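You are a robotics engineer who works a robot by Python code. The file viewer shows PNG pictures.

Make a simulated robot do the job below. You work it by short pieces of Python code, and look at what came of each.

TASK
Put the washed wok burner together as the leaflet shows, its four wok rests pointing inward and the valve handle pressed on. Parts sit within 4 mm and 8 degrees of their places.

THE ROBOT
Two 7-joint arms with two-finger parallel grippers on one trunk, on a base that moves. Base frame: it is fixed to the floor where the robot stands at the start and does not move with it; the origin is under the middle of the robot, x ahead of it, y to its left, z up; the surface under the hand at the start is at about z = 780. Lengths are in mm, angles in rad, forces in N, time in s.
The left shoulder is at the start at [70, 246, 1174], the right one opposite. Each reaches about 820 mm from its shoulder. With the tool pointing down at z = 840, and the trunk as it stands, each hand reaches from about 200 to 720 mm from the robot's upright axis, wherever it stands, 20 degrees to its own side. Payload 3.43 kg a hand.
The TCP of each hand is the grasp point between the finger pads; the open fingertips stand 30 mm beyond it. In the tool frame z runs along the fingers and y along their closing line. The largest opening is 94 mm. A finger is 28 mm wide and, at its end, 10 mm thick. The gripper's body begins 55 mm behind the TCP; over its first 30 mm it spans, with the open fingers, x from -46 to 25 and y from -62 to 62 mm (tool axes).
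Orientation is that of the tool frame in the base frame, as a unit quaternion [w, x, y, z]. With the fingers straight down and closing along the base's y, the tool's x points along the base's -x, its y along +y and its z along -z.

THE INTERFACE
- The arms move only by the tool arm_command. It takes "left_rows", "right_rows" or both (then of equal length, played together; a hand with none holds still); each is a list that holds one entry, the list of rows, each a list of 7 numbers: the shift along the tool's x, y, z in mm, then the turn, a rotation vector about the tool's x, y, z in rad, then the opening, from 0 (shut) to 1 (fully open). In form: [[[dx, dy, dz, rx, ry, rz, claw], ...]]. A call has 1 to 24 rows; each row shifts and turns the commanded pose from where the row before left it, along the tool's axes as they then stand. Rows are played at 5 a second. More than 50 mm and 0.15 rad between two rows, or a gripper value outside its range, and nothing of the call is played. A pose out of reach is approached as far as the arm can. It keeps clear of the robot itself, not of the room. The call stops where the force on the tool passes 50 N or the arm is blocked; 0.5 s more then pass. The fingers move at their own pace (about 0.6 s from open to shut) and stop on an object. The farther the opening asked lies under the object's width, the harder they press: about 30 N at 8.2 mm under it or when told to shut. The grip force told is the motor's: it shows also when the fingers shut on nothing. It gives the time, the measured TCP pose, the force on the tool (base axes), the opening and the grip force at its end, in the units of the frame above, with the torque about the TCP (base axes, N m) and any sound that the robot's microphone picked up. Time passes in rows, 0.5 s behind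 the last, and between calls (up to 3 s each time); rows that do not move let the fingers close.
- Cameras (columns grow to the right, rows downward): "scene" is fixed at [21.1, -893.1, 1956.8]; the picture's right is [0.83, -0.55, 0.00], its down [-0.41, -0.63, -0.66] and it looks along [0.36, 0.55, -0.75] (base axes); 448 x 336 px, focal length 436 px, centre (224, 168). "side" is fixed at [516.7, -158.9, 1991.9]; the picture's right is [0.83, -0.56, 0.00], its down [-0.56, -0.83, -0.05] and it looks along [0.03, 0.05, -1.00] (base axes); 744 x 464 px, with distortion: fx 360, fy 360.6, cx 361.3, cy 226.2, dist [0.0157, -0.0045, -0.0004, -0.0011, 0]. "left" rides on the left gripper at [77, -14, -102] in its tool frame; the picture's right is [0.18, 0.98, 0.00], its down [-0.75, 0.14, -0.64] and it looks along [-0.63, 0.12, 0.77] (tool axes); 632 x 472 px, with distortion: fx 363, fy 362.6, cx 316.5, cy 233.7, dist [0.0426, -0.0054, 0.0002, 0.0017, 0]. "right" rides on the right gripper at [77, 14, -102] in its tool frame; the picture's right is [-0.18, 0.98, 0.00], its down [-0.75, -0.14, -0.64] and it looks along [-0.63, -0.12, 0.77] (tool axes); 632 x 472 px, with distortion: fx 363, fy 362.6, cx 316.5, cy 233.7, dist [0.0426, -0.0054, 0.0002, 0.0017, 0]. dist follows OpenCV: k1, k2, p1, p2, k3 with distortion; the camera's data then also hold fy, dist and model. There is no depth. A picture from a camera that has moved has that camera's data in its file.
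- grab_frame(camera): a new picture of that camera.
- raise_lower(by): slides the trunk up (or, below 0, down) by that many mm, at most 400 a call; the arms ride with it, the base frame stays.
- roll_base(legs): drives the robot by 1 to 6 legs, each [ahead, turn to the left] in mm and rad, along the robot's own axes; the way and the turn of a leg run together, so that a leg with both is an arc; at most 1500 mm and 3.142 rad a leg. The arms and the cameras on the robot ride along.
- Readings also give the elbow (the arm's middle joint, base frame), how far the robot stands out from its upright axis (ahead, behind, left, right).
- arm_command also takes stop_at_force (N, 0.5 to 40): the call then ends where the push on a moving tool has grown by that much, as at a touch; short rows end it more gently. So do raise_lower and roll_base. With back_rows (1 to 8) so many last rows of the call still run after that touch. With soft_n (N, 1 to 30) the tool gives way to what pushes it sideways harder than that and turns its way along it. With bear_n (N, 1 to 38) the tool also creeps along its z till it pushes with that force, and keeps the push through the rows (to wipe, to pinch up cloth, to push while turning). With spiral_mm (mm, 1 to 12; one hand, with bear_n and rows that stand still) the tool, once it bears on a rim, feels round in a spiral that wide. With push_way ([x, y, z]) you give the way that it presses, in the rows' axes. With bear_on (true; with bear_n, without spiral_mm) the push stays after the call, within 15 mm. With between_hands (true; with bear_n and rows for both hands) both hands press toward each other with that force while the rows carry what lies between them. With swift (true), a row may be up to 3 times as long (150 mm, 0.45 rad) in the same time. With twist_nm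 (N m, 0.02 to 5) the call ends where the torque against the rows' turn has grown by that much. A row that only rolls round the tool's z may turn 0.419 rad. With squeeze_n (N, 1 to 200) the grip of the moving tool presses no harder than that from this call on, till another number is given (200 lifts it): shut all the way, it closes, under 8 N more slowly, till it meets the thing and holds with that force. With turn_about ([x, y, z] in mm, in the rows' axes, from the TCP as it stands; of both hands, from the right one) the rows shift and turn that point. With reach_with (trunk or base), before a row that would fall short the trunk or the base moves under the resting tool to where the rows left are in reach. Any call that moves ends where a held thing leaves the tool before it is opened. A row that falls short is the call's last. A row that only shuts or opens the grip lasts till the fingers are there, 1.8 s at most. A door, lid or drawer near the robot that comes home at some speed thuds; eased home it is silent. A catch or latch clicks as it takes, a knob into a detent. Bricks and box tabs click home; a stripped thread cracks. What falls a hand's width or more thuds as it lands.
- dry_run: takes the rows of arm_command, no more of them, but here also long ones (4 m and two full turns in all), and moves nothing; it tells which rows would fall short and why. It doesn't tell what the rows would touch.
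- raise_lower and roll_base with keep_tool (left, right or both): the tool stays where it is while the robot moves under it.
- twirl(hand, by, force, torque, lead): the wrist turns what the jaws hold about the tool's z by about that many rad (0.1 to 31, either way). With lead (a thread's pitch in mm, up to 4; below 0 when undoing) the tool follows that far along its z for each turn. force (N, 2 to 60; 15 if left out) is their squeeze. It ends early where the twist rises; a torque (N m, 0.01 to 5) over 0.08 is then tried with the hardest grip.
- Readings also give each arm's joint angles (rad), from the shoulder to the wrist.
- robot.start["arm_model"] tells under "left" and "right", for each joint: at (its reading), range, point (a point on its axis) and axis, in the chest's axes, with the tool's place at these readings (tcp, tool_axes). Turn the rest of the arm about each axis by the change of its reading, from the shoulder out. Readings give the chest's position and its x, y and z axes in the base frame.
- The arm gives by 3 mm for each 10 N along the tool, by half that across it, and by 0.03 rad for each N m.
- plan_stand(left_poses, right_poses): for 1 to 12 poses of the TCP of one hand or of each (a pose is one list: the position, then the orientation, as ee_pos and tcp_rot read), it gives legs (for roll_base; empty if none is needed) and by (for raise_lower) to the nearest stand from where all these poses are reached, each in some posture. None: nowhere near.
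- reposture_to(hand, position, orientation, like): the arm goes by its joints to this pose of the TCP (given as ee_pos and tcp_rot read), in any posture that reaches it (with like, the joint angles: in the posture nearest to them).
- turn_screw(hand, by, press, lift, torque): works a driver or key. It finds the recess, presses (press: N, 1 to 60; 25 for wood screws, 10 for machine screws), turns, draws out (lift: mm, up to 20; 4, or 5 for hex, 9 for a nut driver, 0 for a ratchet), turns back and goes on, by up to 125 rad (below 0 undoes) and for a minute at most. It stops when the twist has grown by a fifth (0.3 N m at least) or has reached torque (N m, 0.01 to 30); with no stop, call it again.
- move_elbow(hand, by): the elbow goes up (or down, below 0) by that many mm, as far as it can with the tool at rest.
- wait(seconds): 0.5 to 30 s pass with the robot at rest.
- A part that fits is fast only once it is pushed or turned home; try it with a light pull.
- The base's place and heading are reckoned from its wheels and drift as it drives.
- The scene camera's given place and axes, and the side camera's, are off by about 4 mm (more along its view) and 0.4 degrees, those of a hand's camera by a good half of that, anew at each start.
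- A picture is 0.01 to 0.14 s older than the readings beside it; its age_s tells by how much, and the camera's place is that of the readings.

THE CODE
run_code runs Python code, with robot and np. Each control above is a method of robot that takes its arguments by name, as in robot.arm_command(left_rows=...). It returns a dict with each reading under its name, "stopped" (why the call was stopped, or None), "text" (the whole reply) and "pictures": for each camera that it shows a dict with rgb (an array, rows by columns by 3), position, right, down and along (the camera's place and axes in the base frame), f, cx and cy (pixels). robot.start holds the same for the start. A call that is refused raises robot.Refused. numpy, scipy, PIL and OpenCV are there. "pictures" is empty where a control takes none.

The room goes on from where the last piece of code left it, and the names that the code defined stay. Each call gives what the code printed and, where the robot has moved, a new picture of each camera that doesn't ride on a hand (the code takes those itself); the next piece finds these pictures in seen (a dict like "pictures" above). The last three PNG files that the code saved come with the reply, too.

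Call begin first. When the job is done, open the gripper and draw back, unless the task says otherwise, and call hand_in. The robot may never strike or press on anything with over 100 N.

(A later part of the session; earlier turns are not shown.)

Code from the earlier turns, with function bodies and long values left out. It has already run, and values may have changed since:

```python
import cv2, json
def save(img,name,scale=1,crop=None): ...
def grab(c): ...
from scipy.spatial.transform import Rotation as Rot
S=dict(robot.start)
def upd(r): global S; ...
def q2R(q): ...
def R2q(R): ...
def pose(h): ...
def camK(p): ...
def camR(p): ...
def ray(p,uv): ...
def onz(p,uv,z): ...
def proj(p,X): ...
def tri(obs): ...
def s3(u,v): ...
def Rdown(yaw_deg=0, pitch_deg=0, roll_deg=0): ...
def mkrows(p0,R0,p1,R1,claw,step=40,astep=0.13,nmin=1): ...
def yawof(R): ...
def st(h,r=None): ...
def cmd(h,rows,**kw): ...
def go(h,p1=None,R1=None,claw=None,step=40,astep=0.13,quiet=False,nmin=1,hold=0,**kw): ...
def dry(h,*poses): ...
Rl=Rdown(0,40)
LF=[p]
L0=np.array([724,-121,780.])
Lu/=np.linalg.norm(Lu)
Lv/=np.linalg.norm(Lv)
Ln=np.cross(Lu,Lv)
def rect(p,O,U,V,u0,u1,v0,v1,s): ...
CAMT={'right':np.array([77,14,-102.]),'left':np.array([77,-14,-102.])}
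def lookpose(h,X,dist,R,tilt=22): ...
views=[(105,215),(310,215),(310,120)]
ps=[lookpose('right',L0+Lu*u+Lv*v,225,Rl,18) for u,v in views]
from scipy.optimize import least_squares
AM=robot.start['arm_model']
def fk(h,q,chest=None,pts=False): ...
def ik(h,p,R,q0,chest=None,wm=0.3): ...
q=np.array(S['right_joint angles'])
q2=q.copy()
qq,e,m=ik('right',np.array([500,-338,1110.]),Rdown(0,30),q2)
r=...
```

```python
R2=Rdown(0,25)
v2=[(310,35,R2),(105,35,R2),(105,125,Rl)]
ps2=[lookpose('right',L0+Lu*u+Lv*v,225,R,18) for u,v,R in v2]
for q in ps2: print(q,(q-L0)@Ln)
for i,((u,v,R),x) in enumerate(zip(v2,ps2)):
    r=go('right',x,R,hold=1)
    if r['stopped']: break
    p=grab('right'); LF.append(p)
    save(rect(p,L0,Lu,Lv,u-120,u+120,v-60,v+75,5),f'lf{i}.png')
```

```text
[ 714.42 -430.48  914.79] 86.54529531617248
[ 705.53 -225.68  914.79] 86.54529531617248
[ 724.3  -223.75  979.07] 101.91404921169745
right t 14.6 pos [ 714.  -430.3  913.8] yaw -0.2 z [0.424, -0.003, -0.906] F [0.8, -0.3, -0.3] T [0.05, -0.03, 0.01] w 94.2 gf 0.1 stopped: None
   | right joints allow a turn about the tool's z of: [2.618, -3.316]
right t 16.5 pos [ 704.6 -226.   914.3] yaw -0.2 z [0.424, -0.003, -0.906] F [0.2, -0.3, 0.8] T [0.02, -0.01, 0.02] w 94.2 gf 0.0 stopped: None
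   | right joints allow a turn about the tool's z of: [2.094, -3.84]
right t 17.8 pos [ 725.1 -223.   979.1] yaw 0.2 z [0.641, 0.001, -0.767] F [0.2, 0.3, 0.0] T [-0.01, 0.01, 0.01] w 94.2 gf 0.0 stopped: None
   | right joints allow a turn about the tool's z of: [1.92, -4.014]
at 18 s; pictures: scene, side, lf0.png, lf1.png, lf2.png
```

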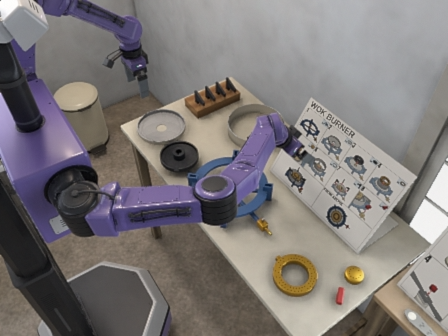

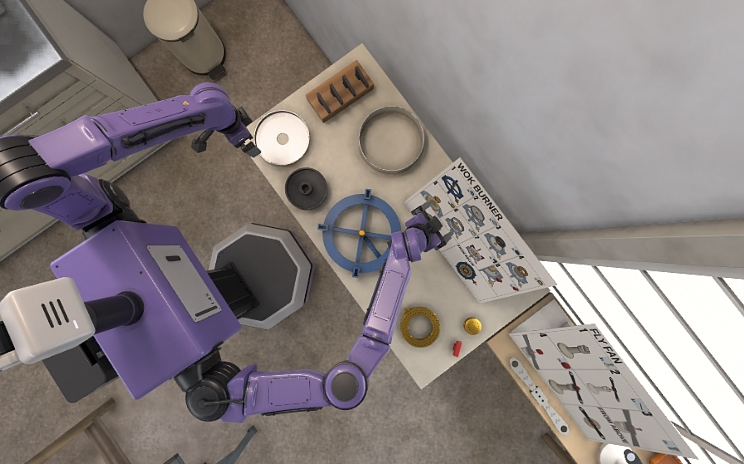

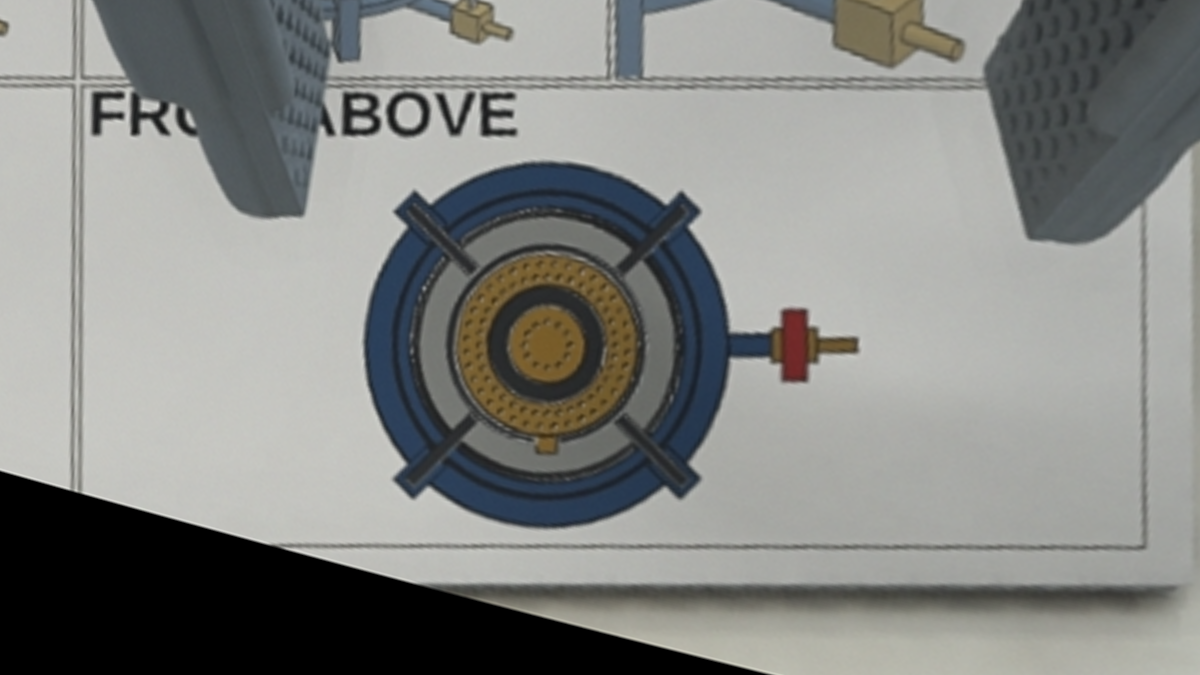

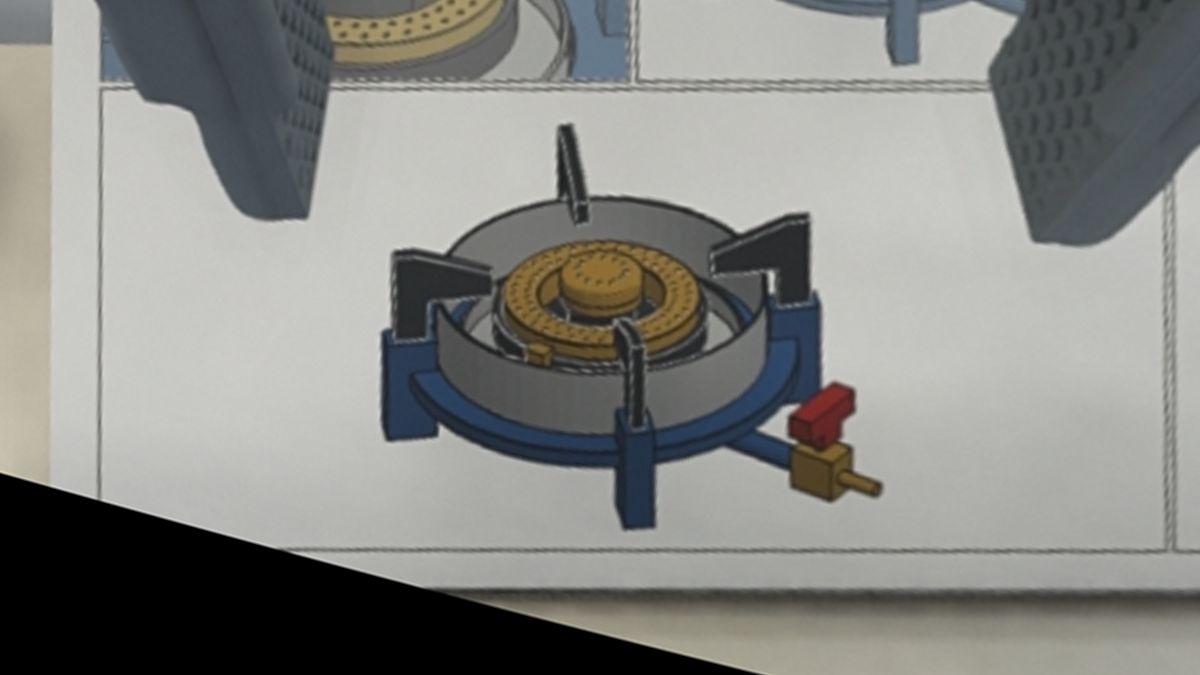

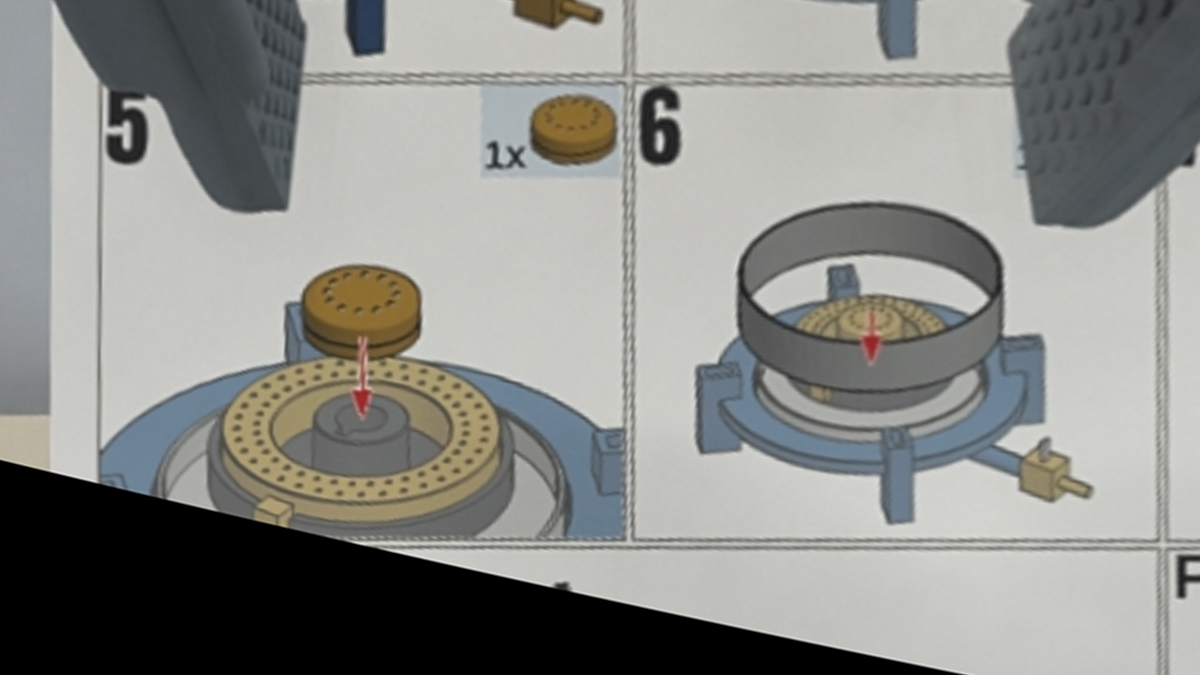

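```python
FC=np.array([541,-125,840.])
VR=[]
pl=[(0,-8,290),(-60,-8,290),(-120,0,280)]
pz=[(lookpose('right',FC,d,Rdown(y,pt),20),Rdown(y,pt)) for y,pt,d in pl]
for x,R in pz: print(x)
dry('right',*pz)
pz2=[(lookpose('right',FC,d,Rdown(y,pt),20),Rdown(y,pt)) for y,pt,d in [(0,-8,290),(60,-8,290),(120,0,280),(180,0,280)]]
dry('right',*pz2)
```

```text
[ 542.87 -121.63 1011.43]
[ 544.85 -124.93 1011.43]
[ 552.7  -110.28 1000.64]
every row is in reach
every row is in reach
at 18 s; pictures: scene, side
```

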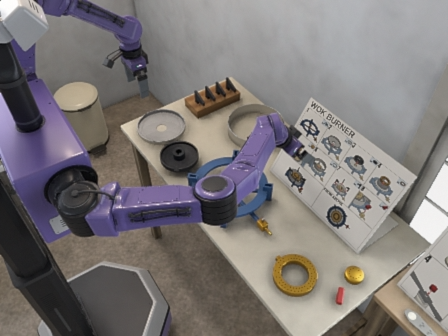

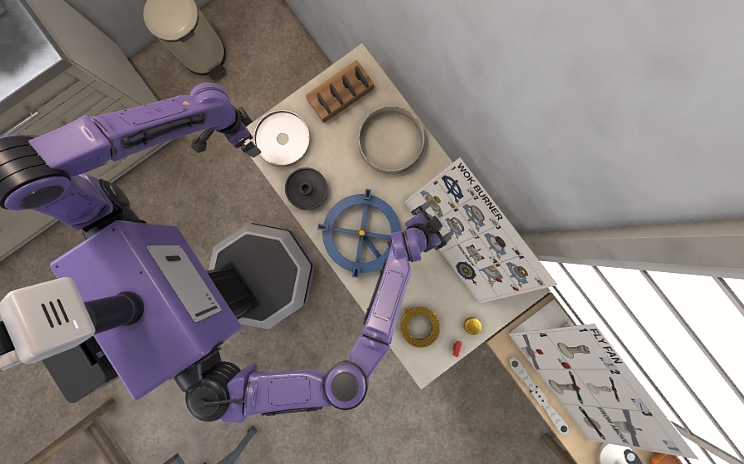

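```python
def snap(h):
    r=robot.grab_frame(camera=h); p=dict(r['pictures'][h])
    if h+'_ee_pos' in r: upd(r)
    p['tp'],p['tR']=pose(h); p['h']=h
    return p
for i,(y,pt,d) in enumerate([(0,0,290),(-90,0,290),(90,0,290)]):
    R=Rdown(y,pt); x=lookpose('right',FC,d,R,24)
    if i==2: go('right',None,Rdown(0,0),quiet=True)
    r=go('right',x,R,hold=2)
    if r['stopped']: break
    p=snap('right'); VR.append(p)
    save(p['rgb'],f'v{i}.png',3,(100,0,540,310))
r=robot.grab_frame(camera='right'); print(r.keys(), r['text'])
for p in VR: print(p['tR'].T@(p['position']-p['tp']), p['tR'].T@p['along'],p['tR'].T@p['right'])
```

```text
right t 20.0 pos [ 500.5 -121.7 1002.8] yaw -0.0 z [0.0, 0.0, -1.0] F [0.1, 0.8, 0.0] T [0.04, -0.01, 0.01] w 94.2 gf 0.1 stopped: None
   | right joints allow a turn about the tool's z of: [2.618, -5.236]
right t 23.3 pos [ 544.5  -85.6 1004.5] yaw -90.0 z [0.0, -0.003, -1.0] F [-0.1, -0.2, 0.7] T [0.0, -0.01, 0.0] w 94.2 gf 0.1 stopped: None
   | right joints allow a turn about the tool's z of: [0.873, -6.283]
right t 29.5 pos [ 537.  -164.3 1000.9] yaw 90.0 z [0.001, 0.004, -1.0] F [0.8, -0.2, 0.5] T [0.03, 0.0, 0.03] w 94.2 gf 0.1 stopped: None
   | right joints allow a turn about the tool's z of: [4.189, -3.491]
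dict_keys(['stopped', 'text', 'taken', 'pictures']) taken
[  76.3   16.3 -100.8] [-0.63 -0.12  0.77] [-0.18  0.98  0.  ]
[  78.22   13.4  -100.72] [-0.63 -0.12  0.77] [-0.18  0.98 -0.  ]
[  78.17   14.16 -100.95] [-0.63 -0.12  0.77] [-0.19  0.98 -0.  ]
at 29 s; pictures: scene, side, v0.png, v1.png, v2.png
```

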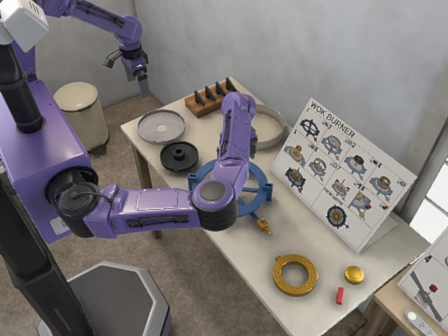

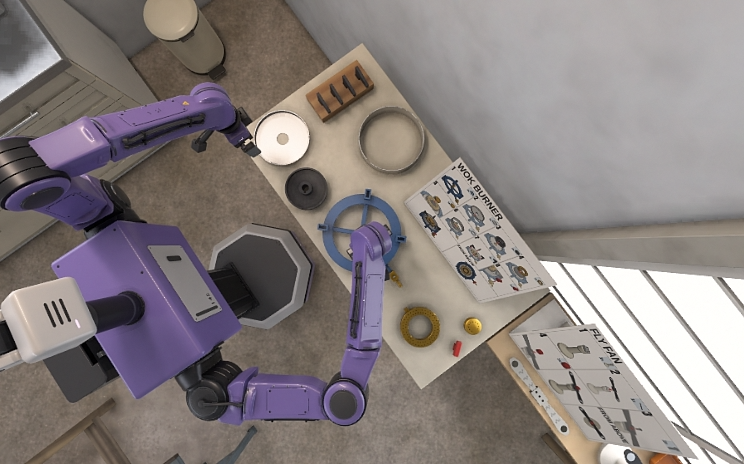

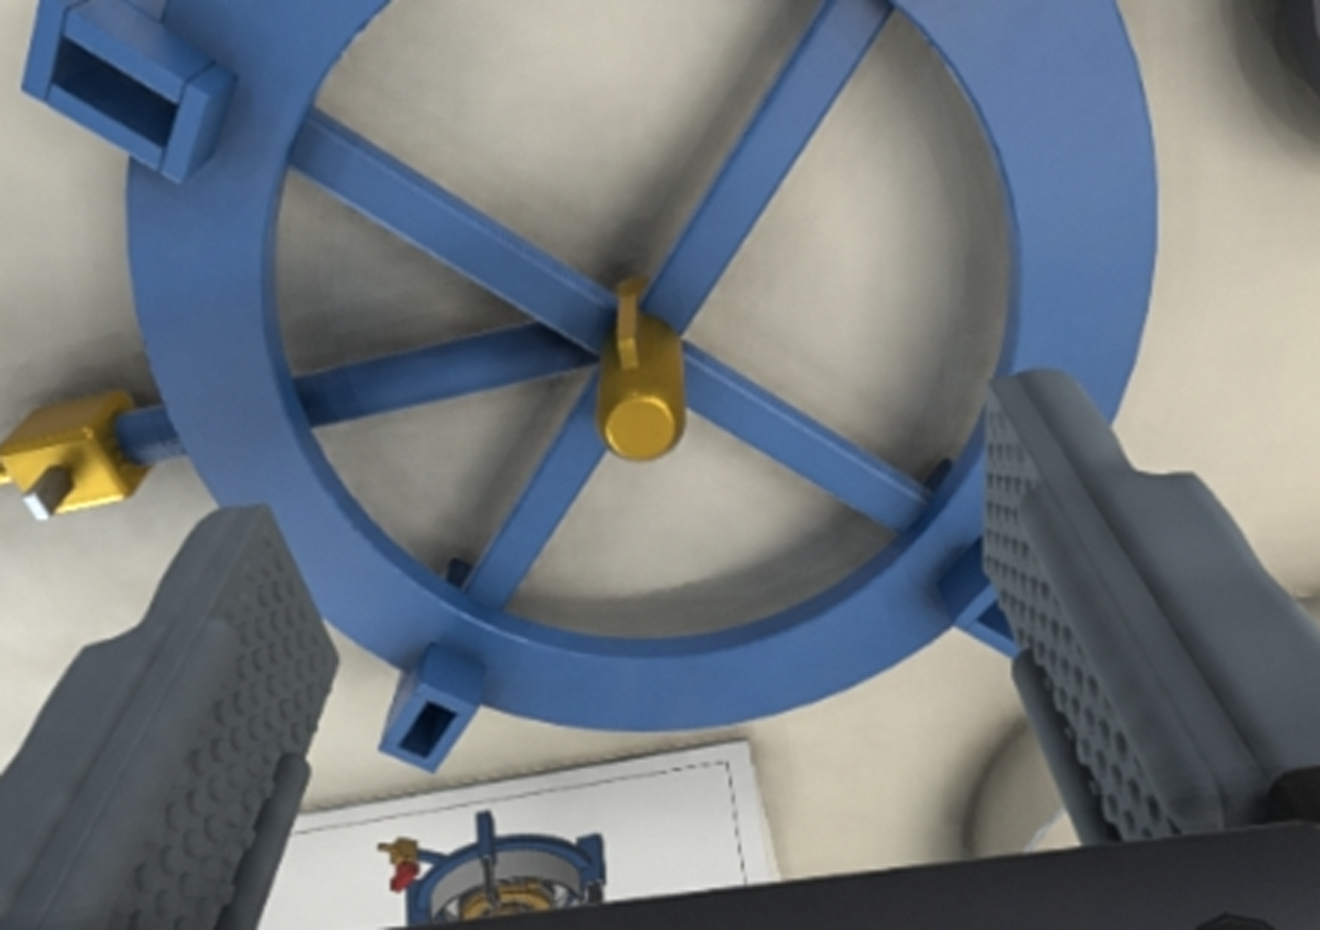

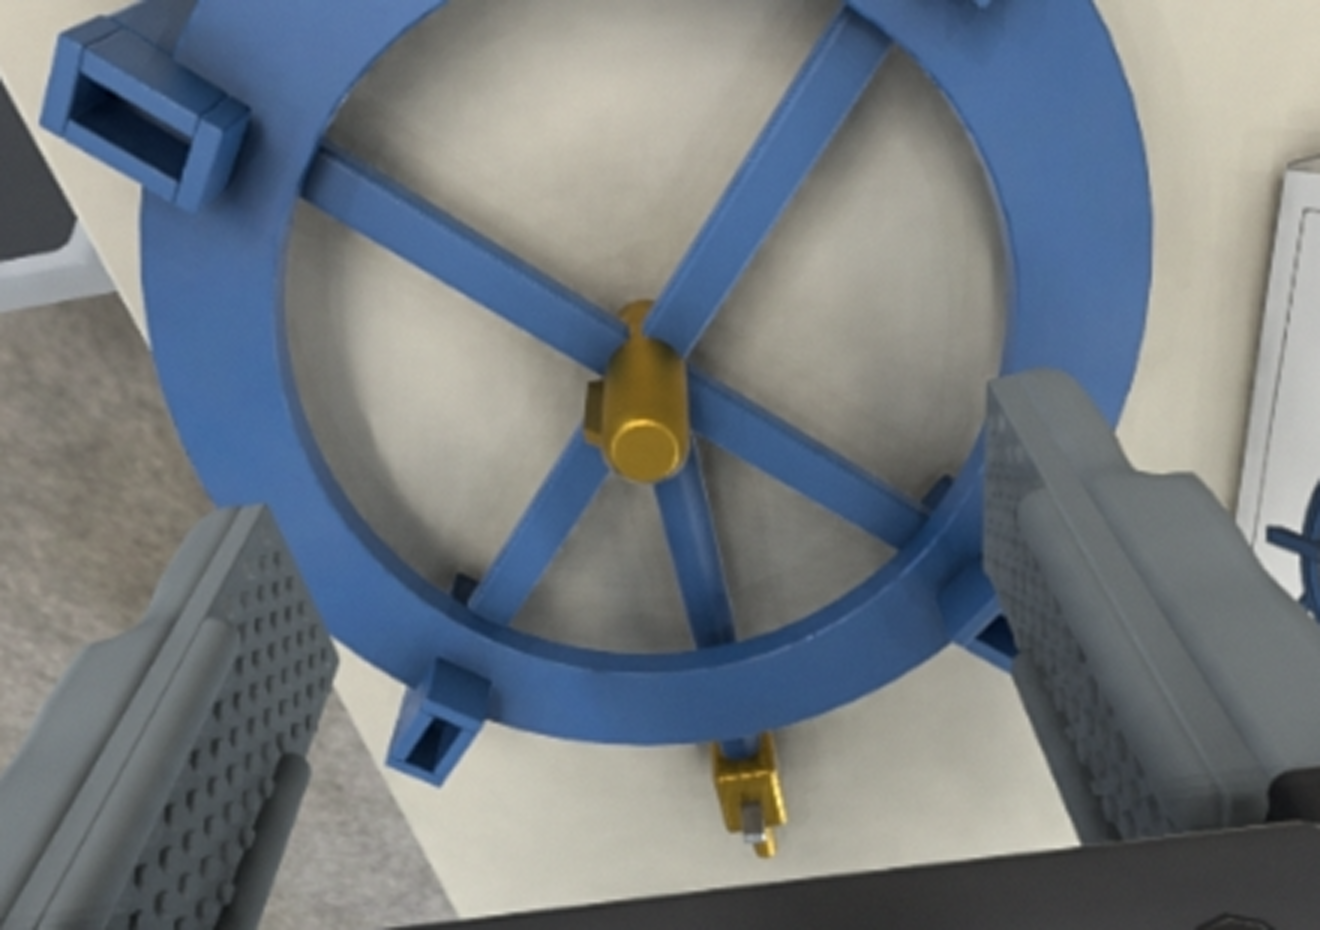

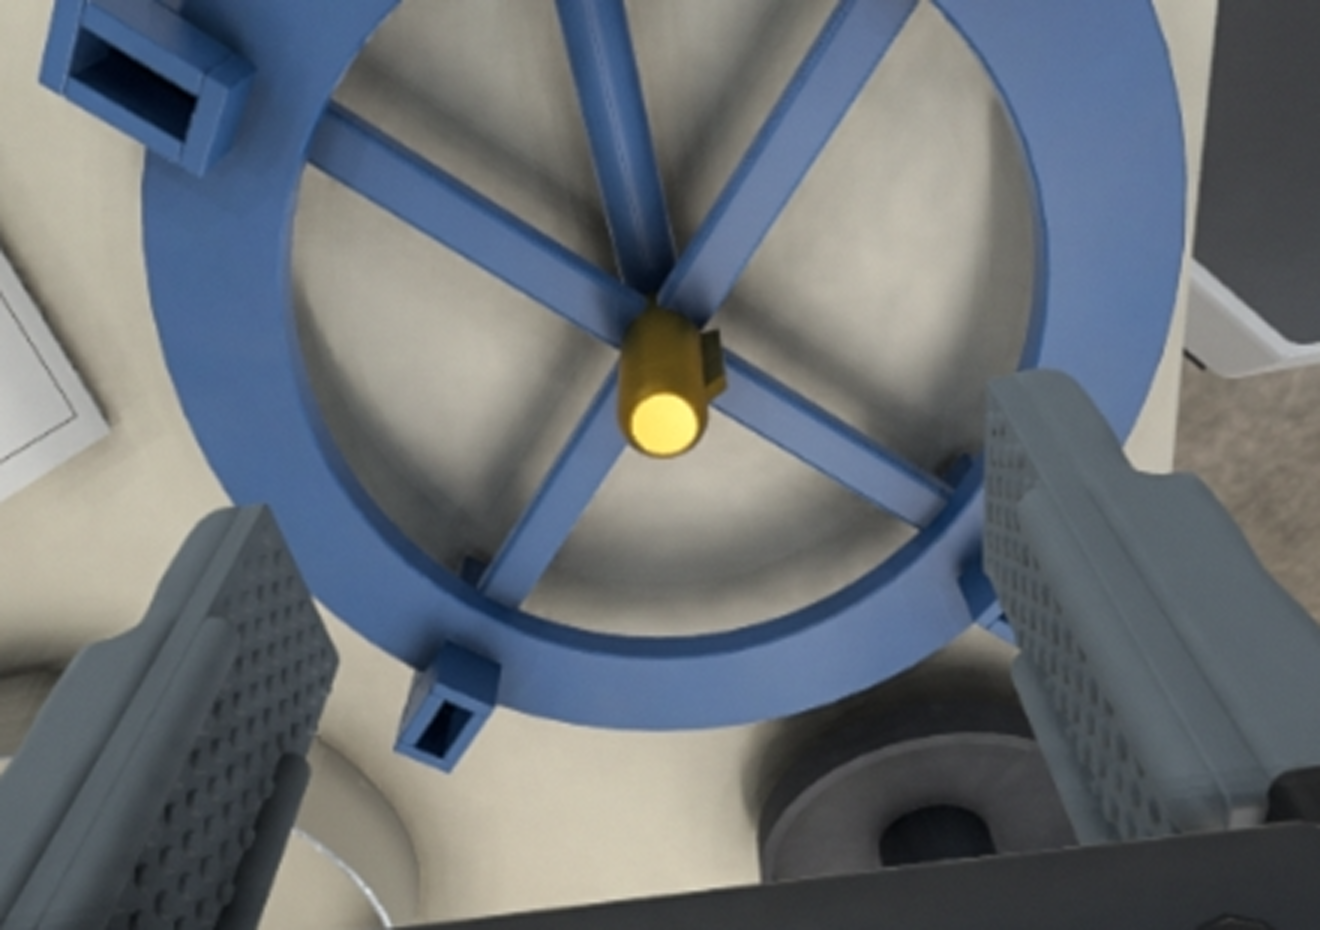

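```python
def chk(h):
    p=grab(h); tp,tR=pose(h)
    fp,fR=fk(h,S[h+'_joint angles'])
    print('tcp',tp,'fk',fp,'cam',p['position'],'camrel',tR.T@(p['position']-tp),np.round(tR.T@p['along'],4).tolist(),'rv',np.round(Rot.from_matrix(tR@Rdown(90).T).as_rotvec(),4).tolist(), S['chest position'])
chk('right')
for i in range(2):
    upd(robot.wait(seconds=0.5)); chk('right')
for i in range(3):
    cmd('right',[[0,0,0,0,0,0,1]]); chk('right')
for i in range(4):
    cmd('right',[[0,0,-5*(-1)**i,0,0,0,1]]); chk('right')
print(S['right_tcp_rot'])
```

```text
tcp [ 537.  -164.3 1000.9] fk [ 537.33 -164.51 1000.41] cam [ 522.7 -242.9 1101.5] camrel [  78.17   14.16 -100.95] [-0.6311, -0.1172, 0.7668] rv [0.0042, -0.0014, 0.0] [0.8, 0.5, 1172.9]
tcp [ 536.9 -164.4 1000.7] fk [ 537.33 -164.59 1000.4 ] cam [ 522.5 -243.  1101.4] camrel [  78.07   14.46 -101.1 ] [-0.6297, -0.1201, 0.7674] rv [0.0057, 0.0028, -0.0028] [0.8, 0.4, 1172.9]
tcp [ 536.9 -164.4 1000.8] fk [ 537.33 -164.59 1000.4 ] cam [ 522.5 -242.9 1101.5] camrel [  77.97   14.46 -101.1 ] [-0.6297, -0.1203, 0.7674] rv [0.0057, 0.0028, -0.0028] [0.8, 0.4, 1172.9]
tcp [ 536.9 -164.3 1000.8] fk [ 537.34 -164.51 1000.47] cam [ 522.5 -242.9 1101.5] camrel [  78.07   14.46 -101.1 ] [-0.6296, -0.1203, 0.7674] rv [0.0057, 0.0028, -0.0028] [0.8, 0.5, 1172.9]
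tcp [ 536.9 -164.4 1000.8] fk [ 537.34 -164.61 1000.47] cam [ 522.5 -242.9 1101.5] camrel [  77.97   14.46 -101.1 ] [-0.6297, -0.1203, 0.7674] rv [0.0057, 0.0028, -0.0028] [0.8, 0.4, 1172.9]
tcp [ 536.9 -164.3 1000.8] fk [ 537.34 -164.51 1000.47] cam [ 522.5 -242.9 1101.5] camrel [  78.07   14.46 -101.1 ] [-0.6296, -0.1203, 0.7674] rv [0.0057, 0.0028, -0.0028] [0.8, 0.5, 1172.9]
tcp [ 537.5 -164.6 1005.3] fk [ 537.12 -165.04 1004.91] cam [ 521.9 -241.5 1107.3] camrel [  76.37   15.67 -102.39] [-0.6298, -0.1198, 0.7675] rv [0.0057, 0.0028, -0.0028] [0.7, 0.5, 1172.9]
tcp [ 537.4 -165.4 1002.2] fk [ 537.54 -164.91 1001.42] cam [ 521.4 -241.6 1103.5] camrel [  75.67   16.07 -101.68] [-0.6295, -0.1204, 0.7676] rv [0.0057, 0.0028, -0.0028] [0.8, 0.4, 1172.9]
tcp [ 538.1 -166.5 1006.3] fk [ 537.68 -164.8  1005.29] cam [ 521.1 -242.  1107.4] camrel [  74.98   17.07 -101.48] [-0.6303, -0.1217, 0.7667] rv [0.0057, 0.0028, -0.0028] [0.7, 0.5, 1172.9]
tcp [ 536.3 -165.4 1000.2] fk [ 537.64 -165.71 1000.37] cam [ 521.9 -241.9 1101.6] camrel [  75.97   14.47 -101.79] [-0.628, -0.1202, 0.7688] rv [0.0057, 0.0028, -0.0028] [0.9, 0.4, 1172.9]
[0.001, -0.706, 0.708, 0.003]
at 34 s; pictures: scene, side
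```

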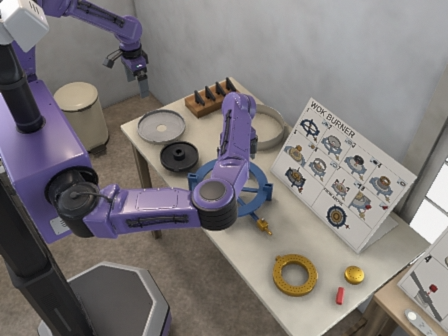

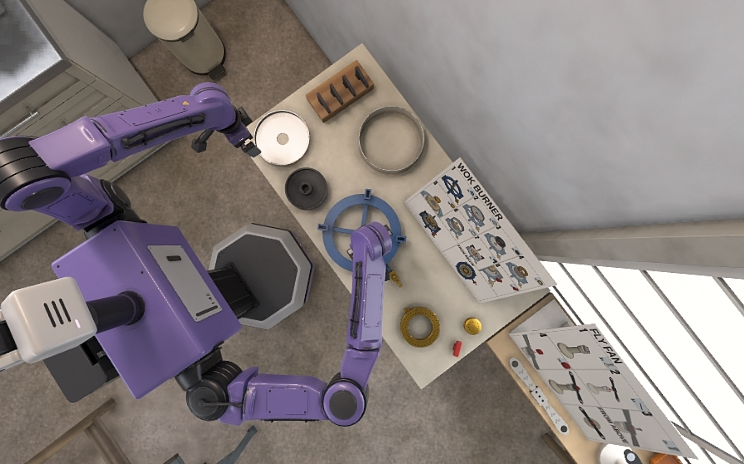

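```python
def c3(x,y,x0=100,y0=0,s=3): return (x0+(x+0.5)/s-0.5,y0+(y+0.5)/s-0.5)
print('post',tri([(VR[0],c3(640,425)),(VR[1],c3(645,449)),(VR[2],c3(664,423))]))
for a,b in zip([(66,38),(52,85),(165,146),(178,104)],[(405,760),(432,773),(461,727),(434,714)]):
    print('A',tri([(VR[0],c3(*a)),(VR[1],c3(*b))]))
for a,b in zip([(82,28),(69,77),(187,141),(198,97)],[(398,745),(425,760),(455,714),(430,702)]):
    print('B',tri([(VR[2],c3(*a)),(VR[0],c3(*b))]))
print('stem',tri([(VR[0],c3(36,506)),(VR[1],c3(753,838))]))
# keep a log, fuse readings
LOG=[]
def upd(r):
    for k,v in r.items():
        if k!='pictures': S[k]=v
    if 'right_joint angles' in r: LOG.append({k:v for k,v in r.items() if k not in('pictures','text')})
    return r
def rawpose(h): return np.array(S[h+'_ee_pos'],float), q2R(S[h+'_tcp_rot'])
def pose(h):
    p,R=rawpose(h); fp,fR=fk(h,S[h+'_joint angles'])
    u,s,vt=np.linalg.svd(R*0.5+fR*0.5)
    return 0.4*p+0.6*fp,u@vt
def snap(h):
    upd(robot.wait(seconds=0.5))
    p=dict(grab(h)); p['tp'],p['tR']=pose(h); p['h']=h; p['log']=len(LOG)-1
    p['raw']={k:np.array(p[k]) for k in ['position','right','down','along']}
    return p
VR=[]
for i,(y,pt,d,tl) in enumerate([(90,0,330,22),(150,0,330,22),(45,0,260,22),(0,0,330,22),(-45,10,300,22),(-90,0,330,22),(-135,0,330,22)]):
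    R=Rdown(y,pt); x=lookpose('right',FC,d,R,tl)
    r=go('right',x,R,quiet=True)
    if r['stopped']: print(r['text']); break
    p=snap('right'); VR.append(p); print(p['tp'],yawof(p['tR']),rawpose('right')[0]-fk('right',S['right_joint angles'])[0],np.round(Rot.from_matrix(rawpose('right')[1]@fk('right',S['right_joint angles'])[1].T).as_rotvec(),4).tolist())
```

```text
post (array([ 537.5 , -128.83,  863.63]), [[1.1, -0.5], [4.5, 0.8], [4.3, -0.4]])
A (array([ 441.72, -222.08,  857.98]), [[1.7, -2.5], [1.3, 1.4]])
A (array([ 448.39, -228.69,  858.42]), [[1.8, -2.5], [1.3, 1.4]])
A (array([ 462.38, -212.89,  857.05]), [[1.6, -2.3], [1.2, 1.4]])
A (array([ 455.81, -206.85,  856.55]), [[1.8, -2.5], [1.4, 1.5]])
B (array([ 637.02, -225.37,  851.23]), [[1.3, -1.9], [1.0, 1.1]])
B (array([ 643.15, -218.36,  852.97]), [[1.2, -1.7], [0.9, 1.0]])
B (array([ 626.09, -203.54,  852.88]), [[0.8, -1.1], [0.6, 0.7]])
B (array([ 621.04, -210.21,  851.38]), [[0.6, -0.9], [0.5, 0.5]])
stem (array([ 542.07, -297.24,  839.39]), [[1.1, -1.4], [0.7, 1.1]])
[ 534.79 -170.69 1044.39] 90.30134190727435 [ 0.52 -1.18 -1.98] [-0.0029, -0.0002, 0.0008]
[ 578.07 -153.2  1042.45] 149.4958073489866 [ 0.05  0.34 -0.75] [0.0019, 0.0003, 0.0005]
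[ 526.33 -138.42  979.3 ] 45.12915499608393 [ 0.12  0.71 -1.34] [0.0008, 0.0018, -0.0035]
[ 494.06 -120.41 1044.05] 0.006128515557118842 [ 1.23 -0.81  0.25] [0.0036, 0.0007, -0.0002]
[ 498.17  -75.31 1006.15] -45.02612894796307 [-1.11 -0.32  0.92] [-0.0008, 0.0019, 0.0004]
[ 545.93  -78.14 1042.78] -90.17422562990409 [ 0.45 -0.61  0.37] [0.0021, 0.0019, 0.0004]
[ 578.33  -96.1  1042.21] -135.013615232573 [ 1.95 -0.34 -0.68] [0.0017, -0.0004, -0.0022]
at 51 s; pictures: scene, side
```

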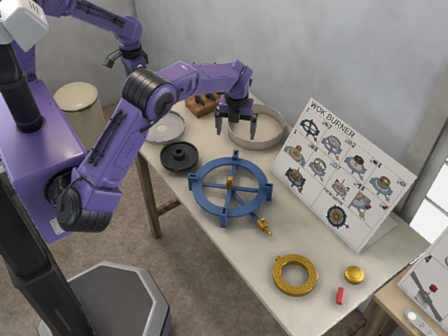

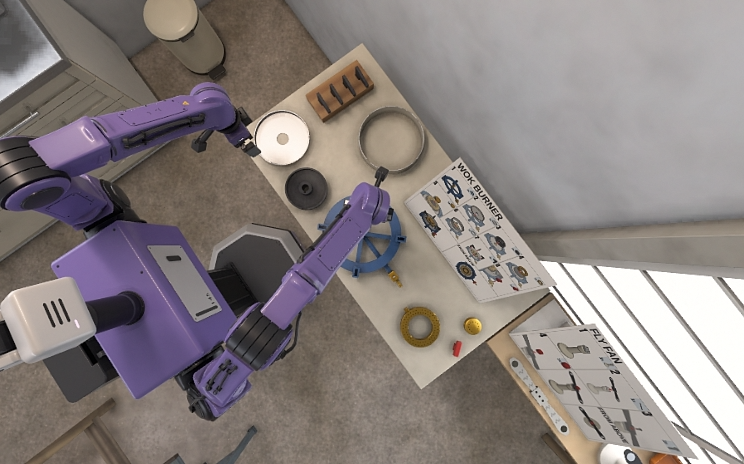

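```python
def mountR(h):
    s=1 if h=='right' else -1
    r=np.array([-0.1843*s,0.9829,0]); a=np.array([-0.6308,-0.1183*s,0.7669]); a/=np.linalg.norm(a); r-=a*(r@a); r/=np.linalg.norm(r)
    return np.array([r,np.cross(a,r),a]).T
CAL={'right':np.zeros(6),'left':np.zeros(6)}
def setcam(p,cal=None,dv=None):
    h=p['h']; cal=CAL[h] if cal is None else cal
    tp,tR=p['tp'],p['tR']
    if dv is not None: tp=tp+dv[:3]; tR=Rot.from_rotvec(dv[3:]).as_matrix()@tR
    Rc=tR@Rot.from_rotvec(cal[3:]).as_matrix()@mountR(h)
    q=dict(p); q['position']=tp+tR@(CAMT[h]+cal[:3]); q['right'],q['down'],q['along']=Rc.T
    return q
def proj(p,X):
    X=np.array(X,float); Y=(X.reshape(-1,3)-np.array(p['position']))@camR(p)
    K,d=camK(p)
    x=Y[:,0]/Y[:,2]; y=Y[:,1]/Y[:,2]; r2=x*x+y*y; f=1+d[0]*r2+d[1]*r2*r2
    uv=np.c_[K[0,0]*(x*f+2*d[2]*x*y+d[3]*(r2+2*x*x))+K[0,2],K[1,1]*(y*f+d[2]*(r2+2*y*y)+2*d[3]*x*y)+K[1,2]]
    return uv[0] if X.ndim==1 else uv
def circ(c,r,z,n=90,a0=0,a1=360):
    a=np.radians(np.linspace(a0,a1,n)); return np.c_[c[0]+r*np.cos(a),c[1]+r*np.sin(a),np.full(n,z)]
def ez(a): a=np.radians(a); return np.array([np.cos(a),np.sin(a),0.])
def box(c,ang,r0,r1,hw,z):
    u=ez(ang);v=ez(ang+90); c=np.array([c[0],c[1],z])
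    return np.array([c+u*r0-v*hw,c+u*r1-v*hw,c+u*r1+v*hw,c+u*r0+v*hw,c+u*r0-v*hw])
def over(p,curves,crop=None,s=3,cols=None):
    img=p['rgb']; x0,y0,x1,y1=crop if crop else (0,0,img.shape[1],img.shape[0])
    im=cv2.warpAffine(img,np.array([[s,0,-x0*s+(s-1)/2],[0,s,-y0*s+(s-1)/2]],float),(int((x1-x0)*s),int((y1-y0)*s)),flags=cv2.INTER_CUBIC)
    for i,c in enumerate(curves):
        uv=(proj(p,np.array(c).reshape(-1,3))-[x0,y0]+0.5)*s-0.5
        col=(255,0,0) if cols is None else cols[i]
        if len(uv)==1: cv2.circle(im,tuple(int(v) for v in np.round(uv[0])),3,col,1)
        else: cv2.polylines(im,[np.round(uv*16).astype(np.int32)],False,col,1,cv2.LINE_AA,4)
    return im
def around(p,X,w,h=None):
    u,v=proj(p,np.array(X,float)); h=h or w
    return (int(round(u))-w,int(round(v))-h,int(round(u))+w,int(round(v))+h)
def fcurves(m):
    c=m[:2]; cv=[circ(c,m[3],m[5]),circ(c,m[4],m[5])]
    for k in range(4): cv.append(box(c,m[2]+45+90*k,m[6],m[7],m[8],m[9]))
    cv.append(circ(c,m[10],m[11],30))
    return cv
m0=np.array([538,-127,1.5,117,88,833,112,135,4.7,855,8,866.])
ims=[over(setcam(p),fcurves(m0),(110,0,530,300),1.6) for p in VR]
save(np.vstack([np.hstack(ims[0:2]),np.hstack(ims[2:4])]),'a.png'); save(np.vstack([np.hstack(ims[4:6]),np.hstack([ims[6],ims[6]*0])]),'b.png')
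```

```text
at 51 s; pictures: a.png, b.png
```

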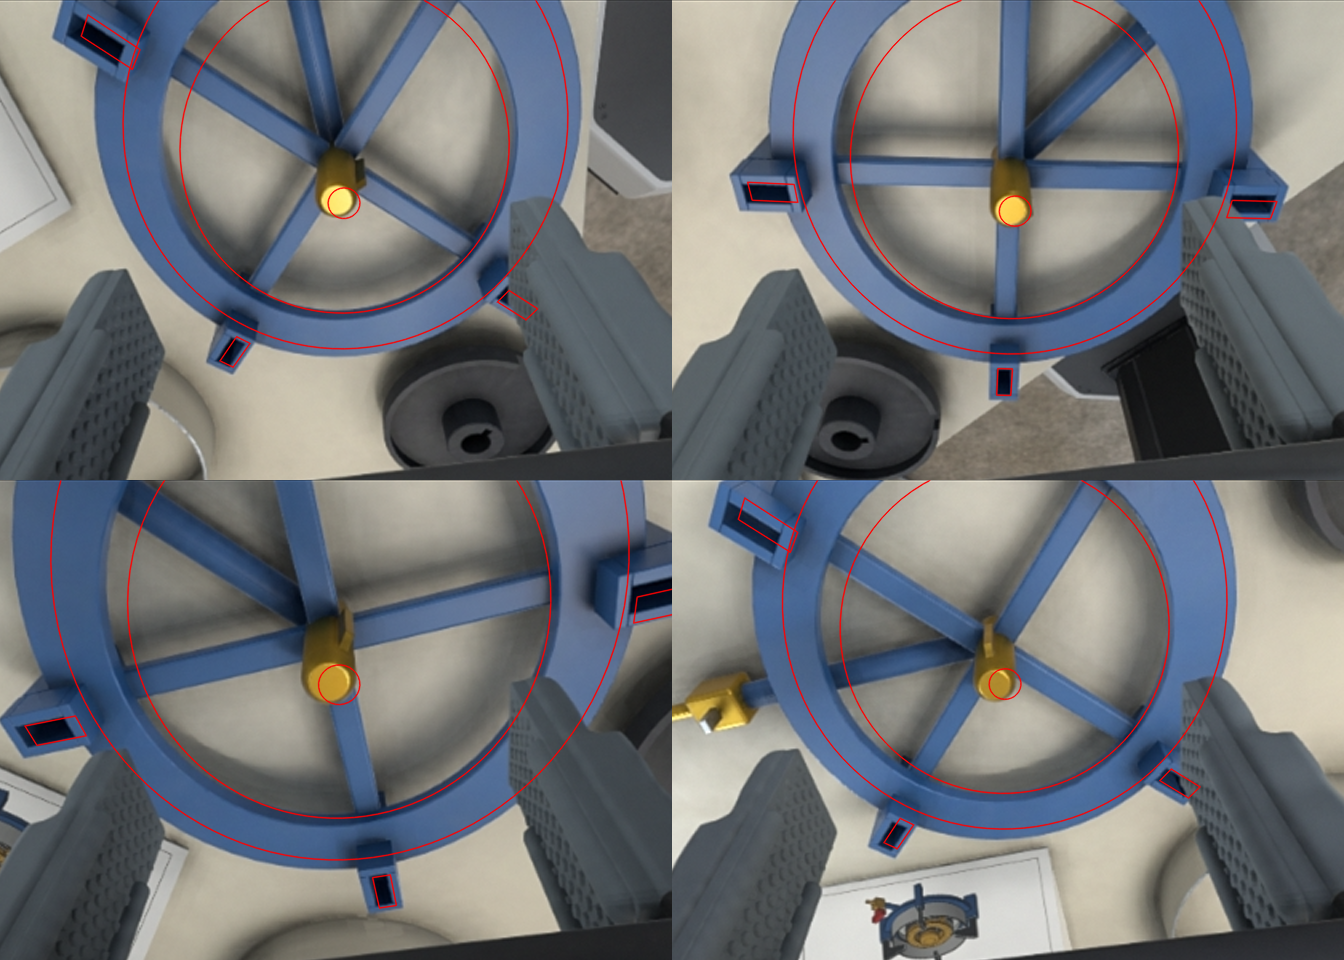

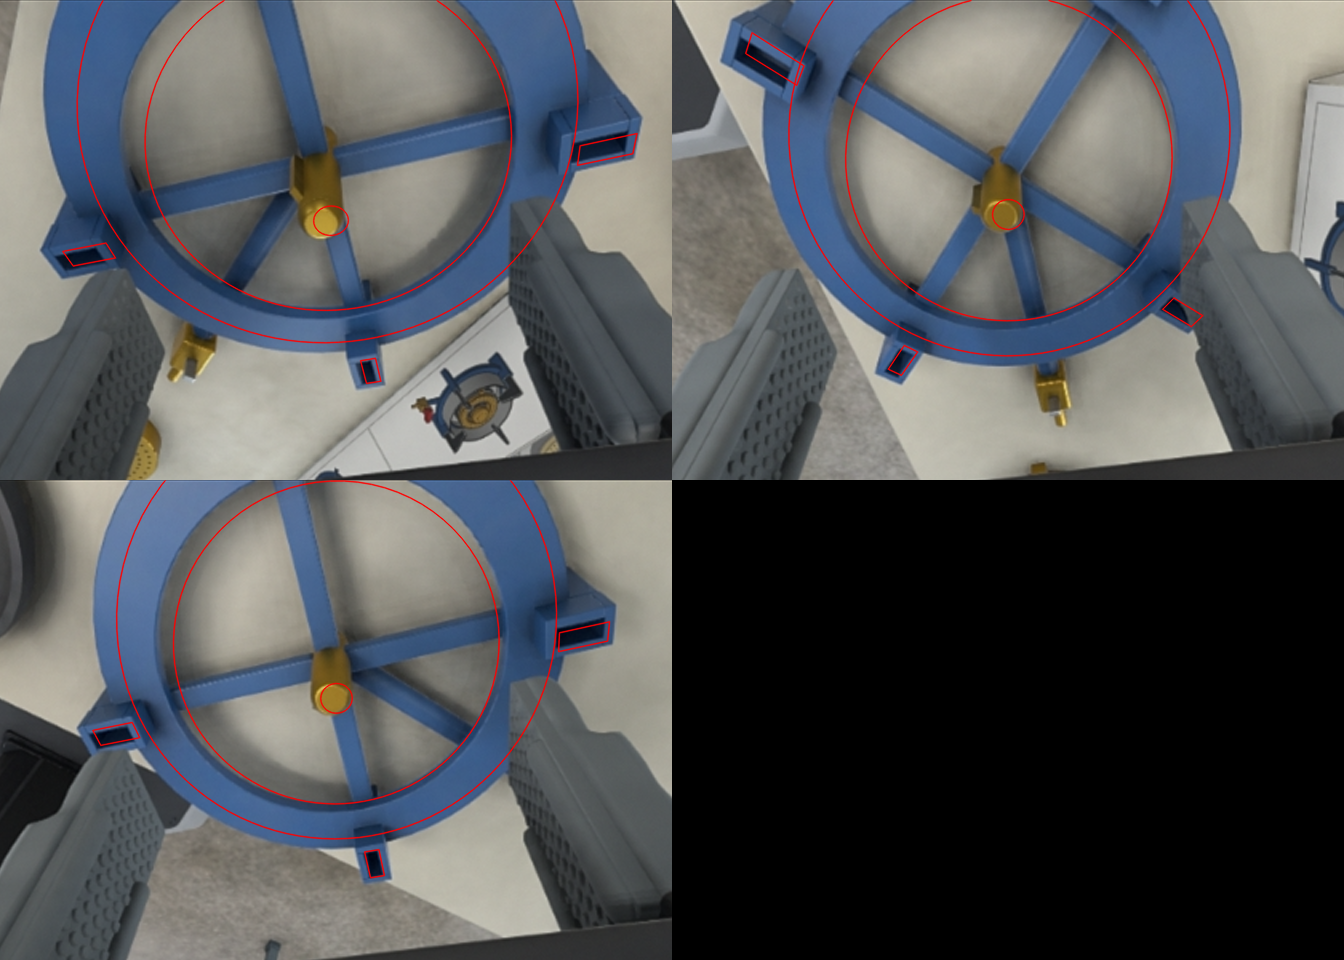

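```python
SK={'C':45,'D':135,'A':225,'B':315}
picks=[{'P':(340,201),'B':(97,40),'C':(233,351)},{'P':(340,210),'C':(98,192),'D':(332,382),'A':(580,205)},{'P':(328,201),'B':(50,252),'C':(383,411)},{'P':(327,203),'A':(82,39),'B':(224,355)},{'P':(321,221),'A':(81,258),'B':(369,370),'C':(599,146)},{'P':(332,215),'D':(92,59),'A':(228,361)},{'P':(331,217),'D':(111,255),'A':(373,383),'B':(581,153)}]
def f(x):
    res=[]
    for p,pk in zip(VR,picks):
        q=setcam(p,x[:6])
        for k,uv in pk.items():
            X=np.array([x[6],x[7],x[11]]) if k=='P' else np.array([x[6],x[7],x[10]])+x[9]*ez(x[8]+SK[k])
            res+=list((proj(q,X)-c3(*uv,110,0,1.6))/0.7)
    return np.r_[res,x[:3]/2.5,x[3:6]/0.0045]
s=least_squares(f,np.r_[np.zeros(6),538,-127,1.5,124,855,866]); print(np.round(s.x,4).tolist(),np.std(s.fun))
CAL['right']=s.x[:6].copy()
m0=np.array([s.x[6],s.x[7],s.x[8],126,93,835,s.x[9]-11.5,s.x[9]+11.5,4.7,s.x[10],7,s.x[11]])
ims=[over(setcam(p),fcurves(m0),(110,0,530,300),1.6) for p in VR]
save(np.vstack([np.hstack(ims[0:2]),np.hstack(ims[3:5])]),'a.png')
```

```text
[-0.1524, 3.589, -3.0369, 0.0039, -0.0042, 0.0006, 537.3726, -127.6944, 2.2605, 124.8562, 858.2195, 870.0196] 1.2723790701540423
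at 51 s; pictures: a.png
```

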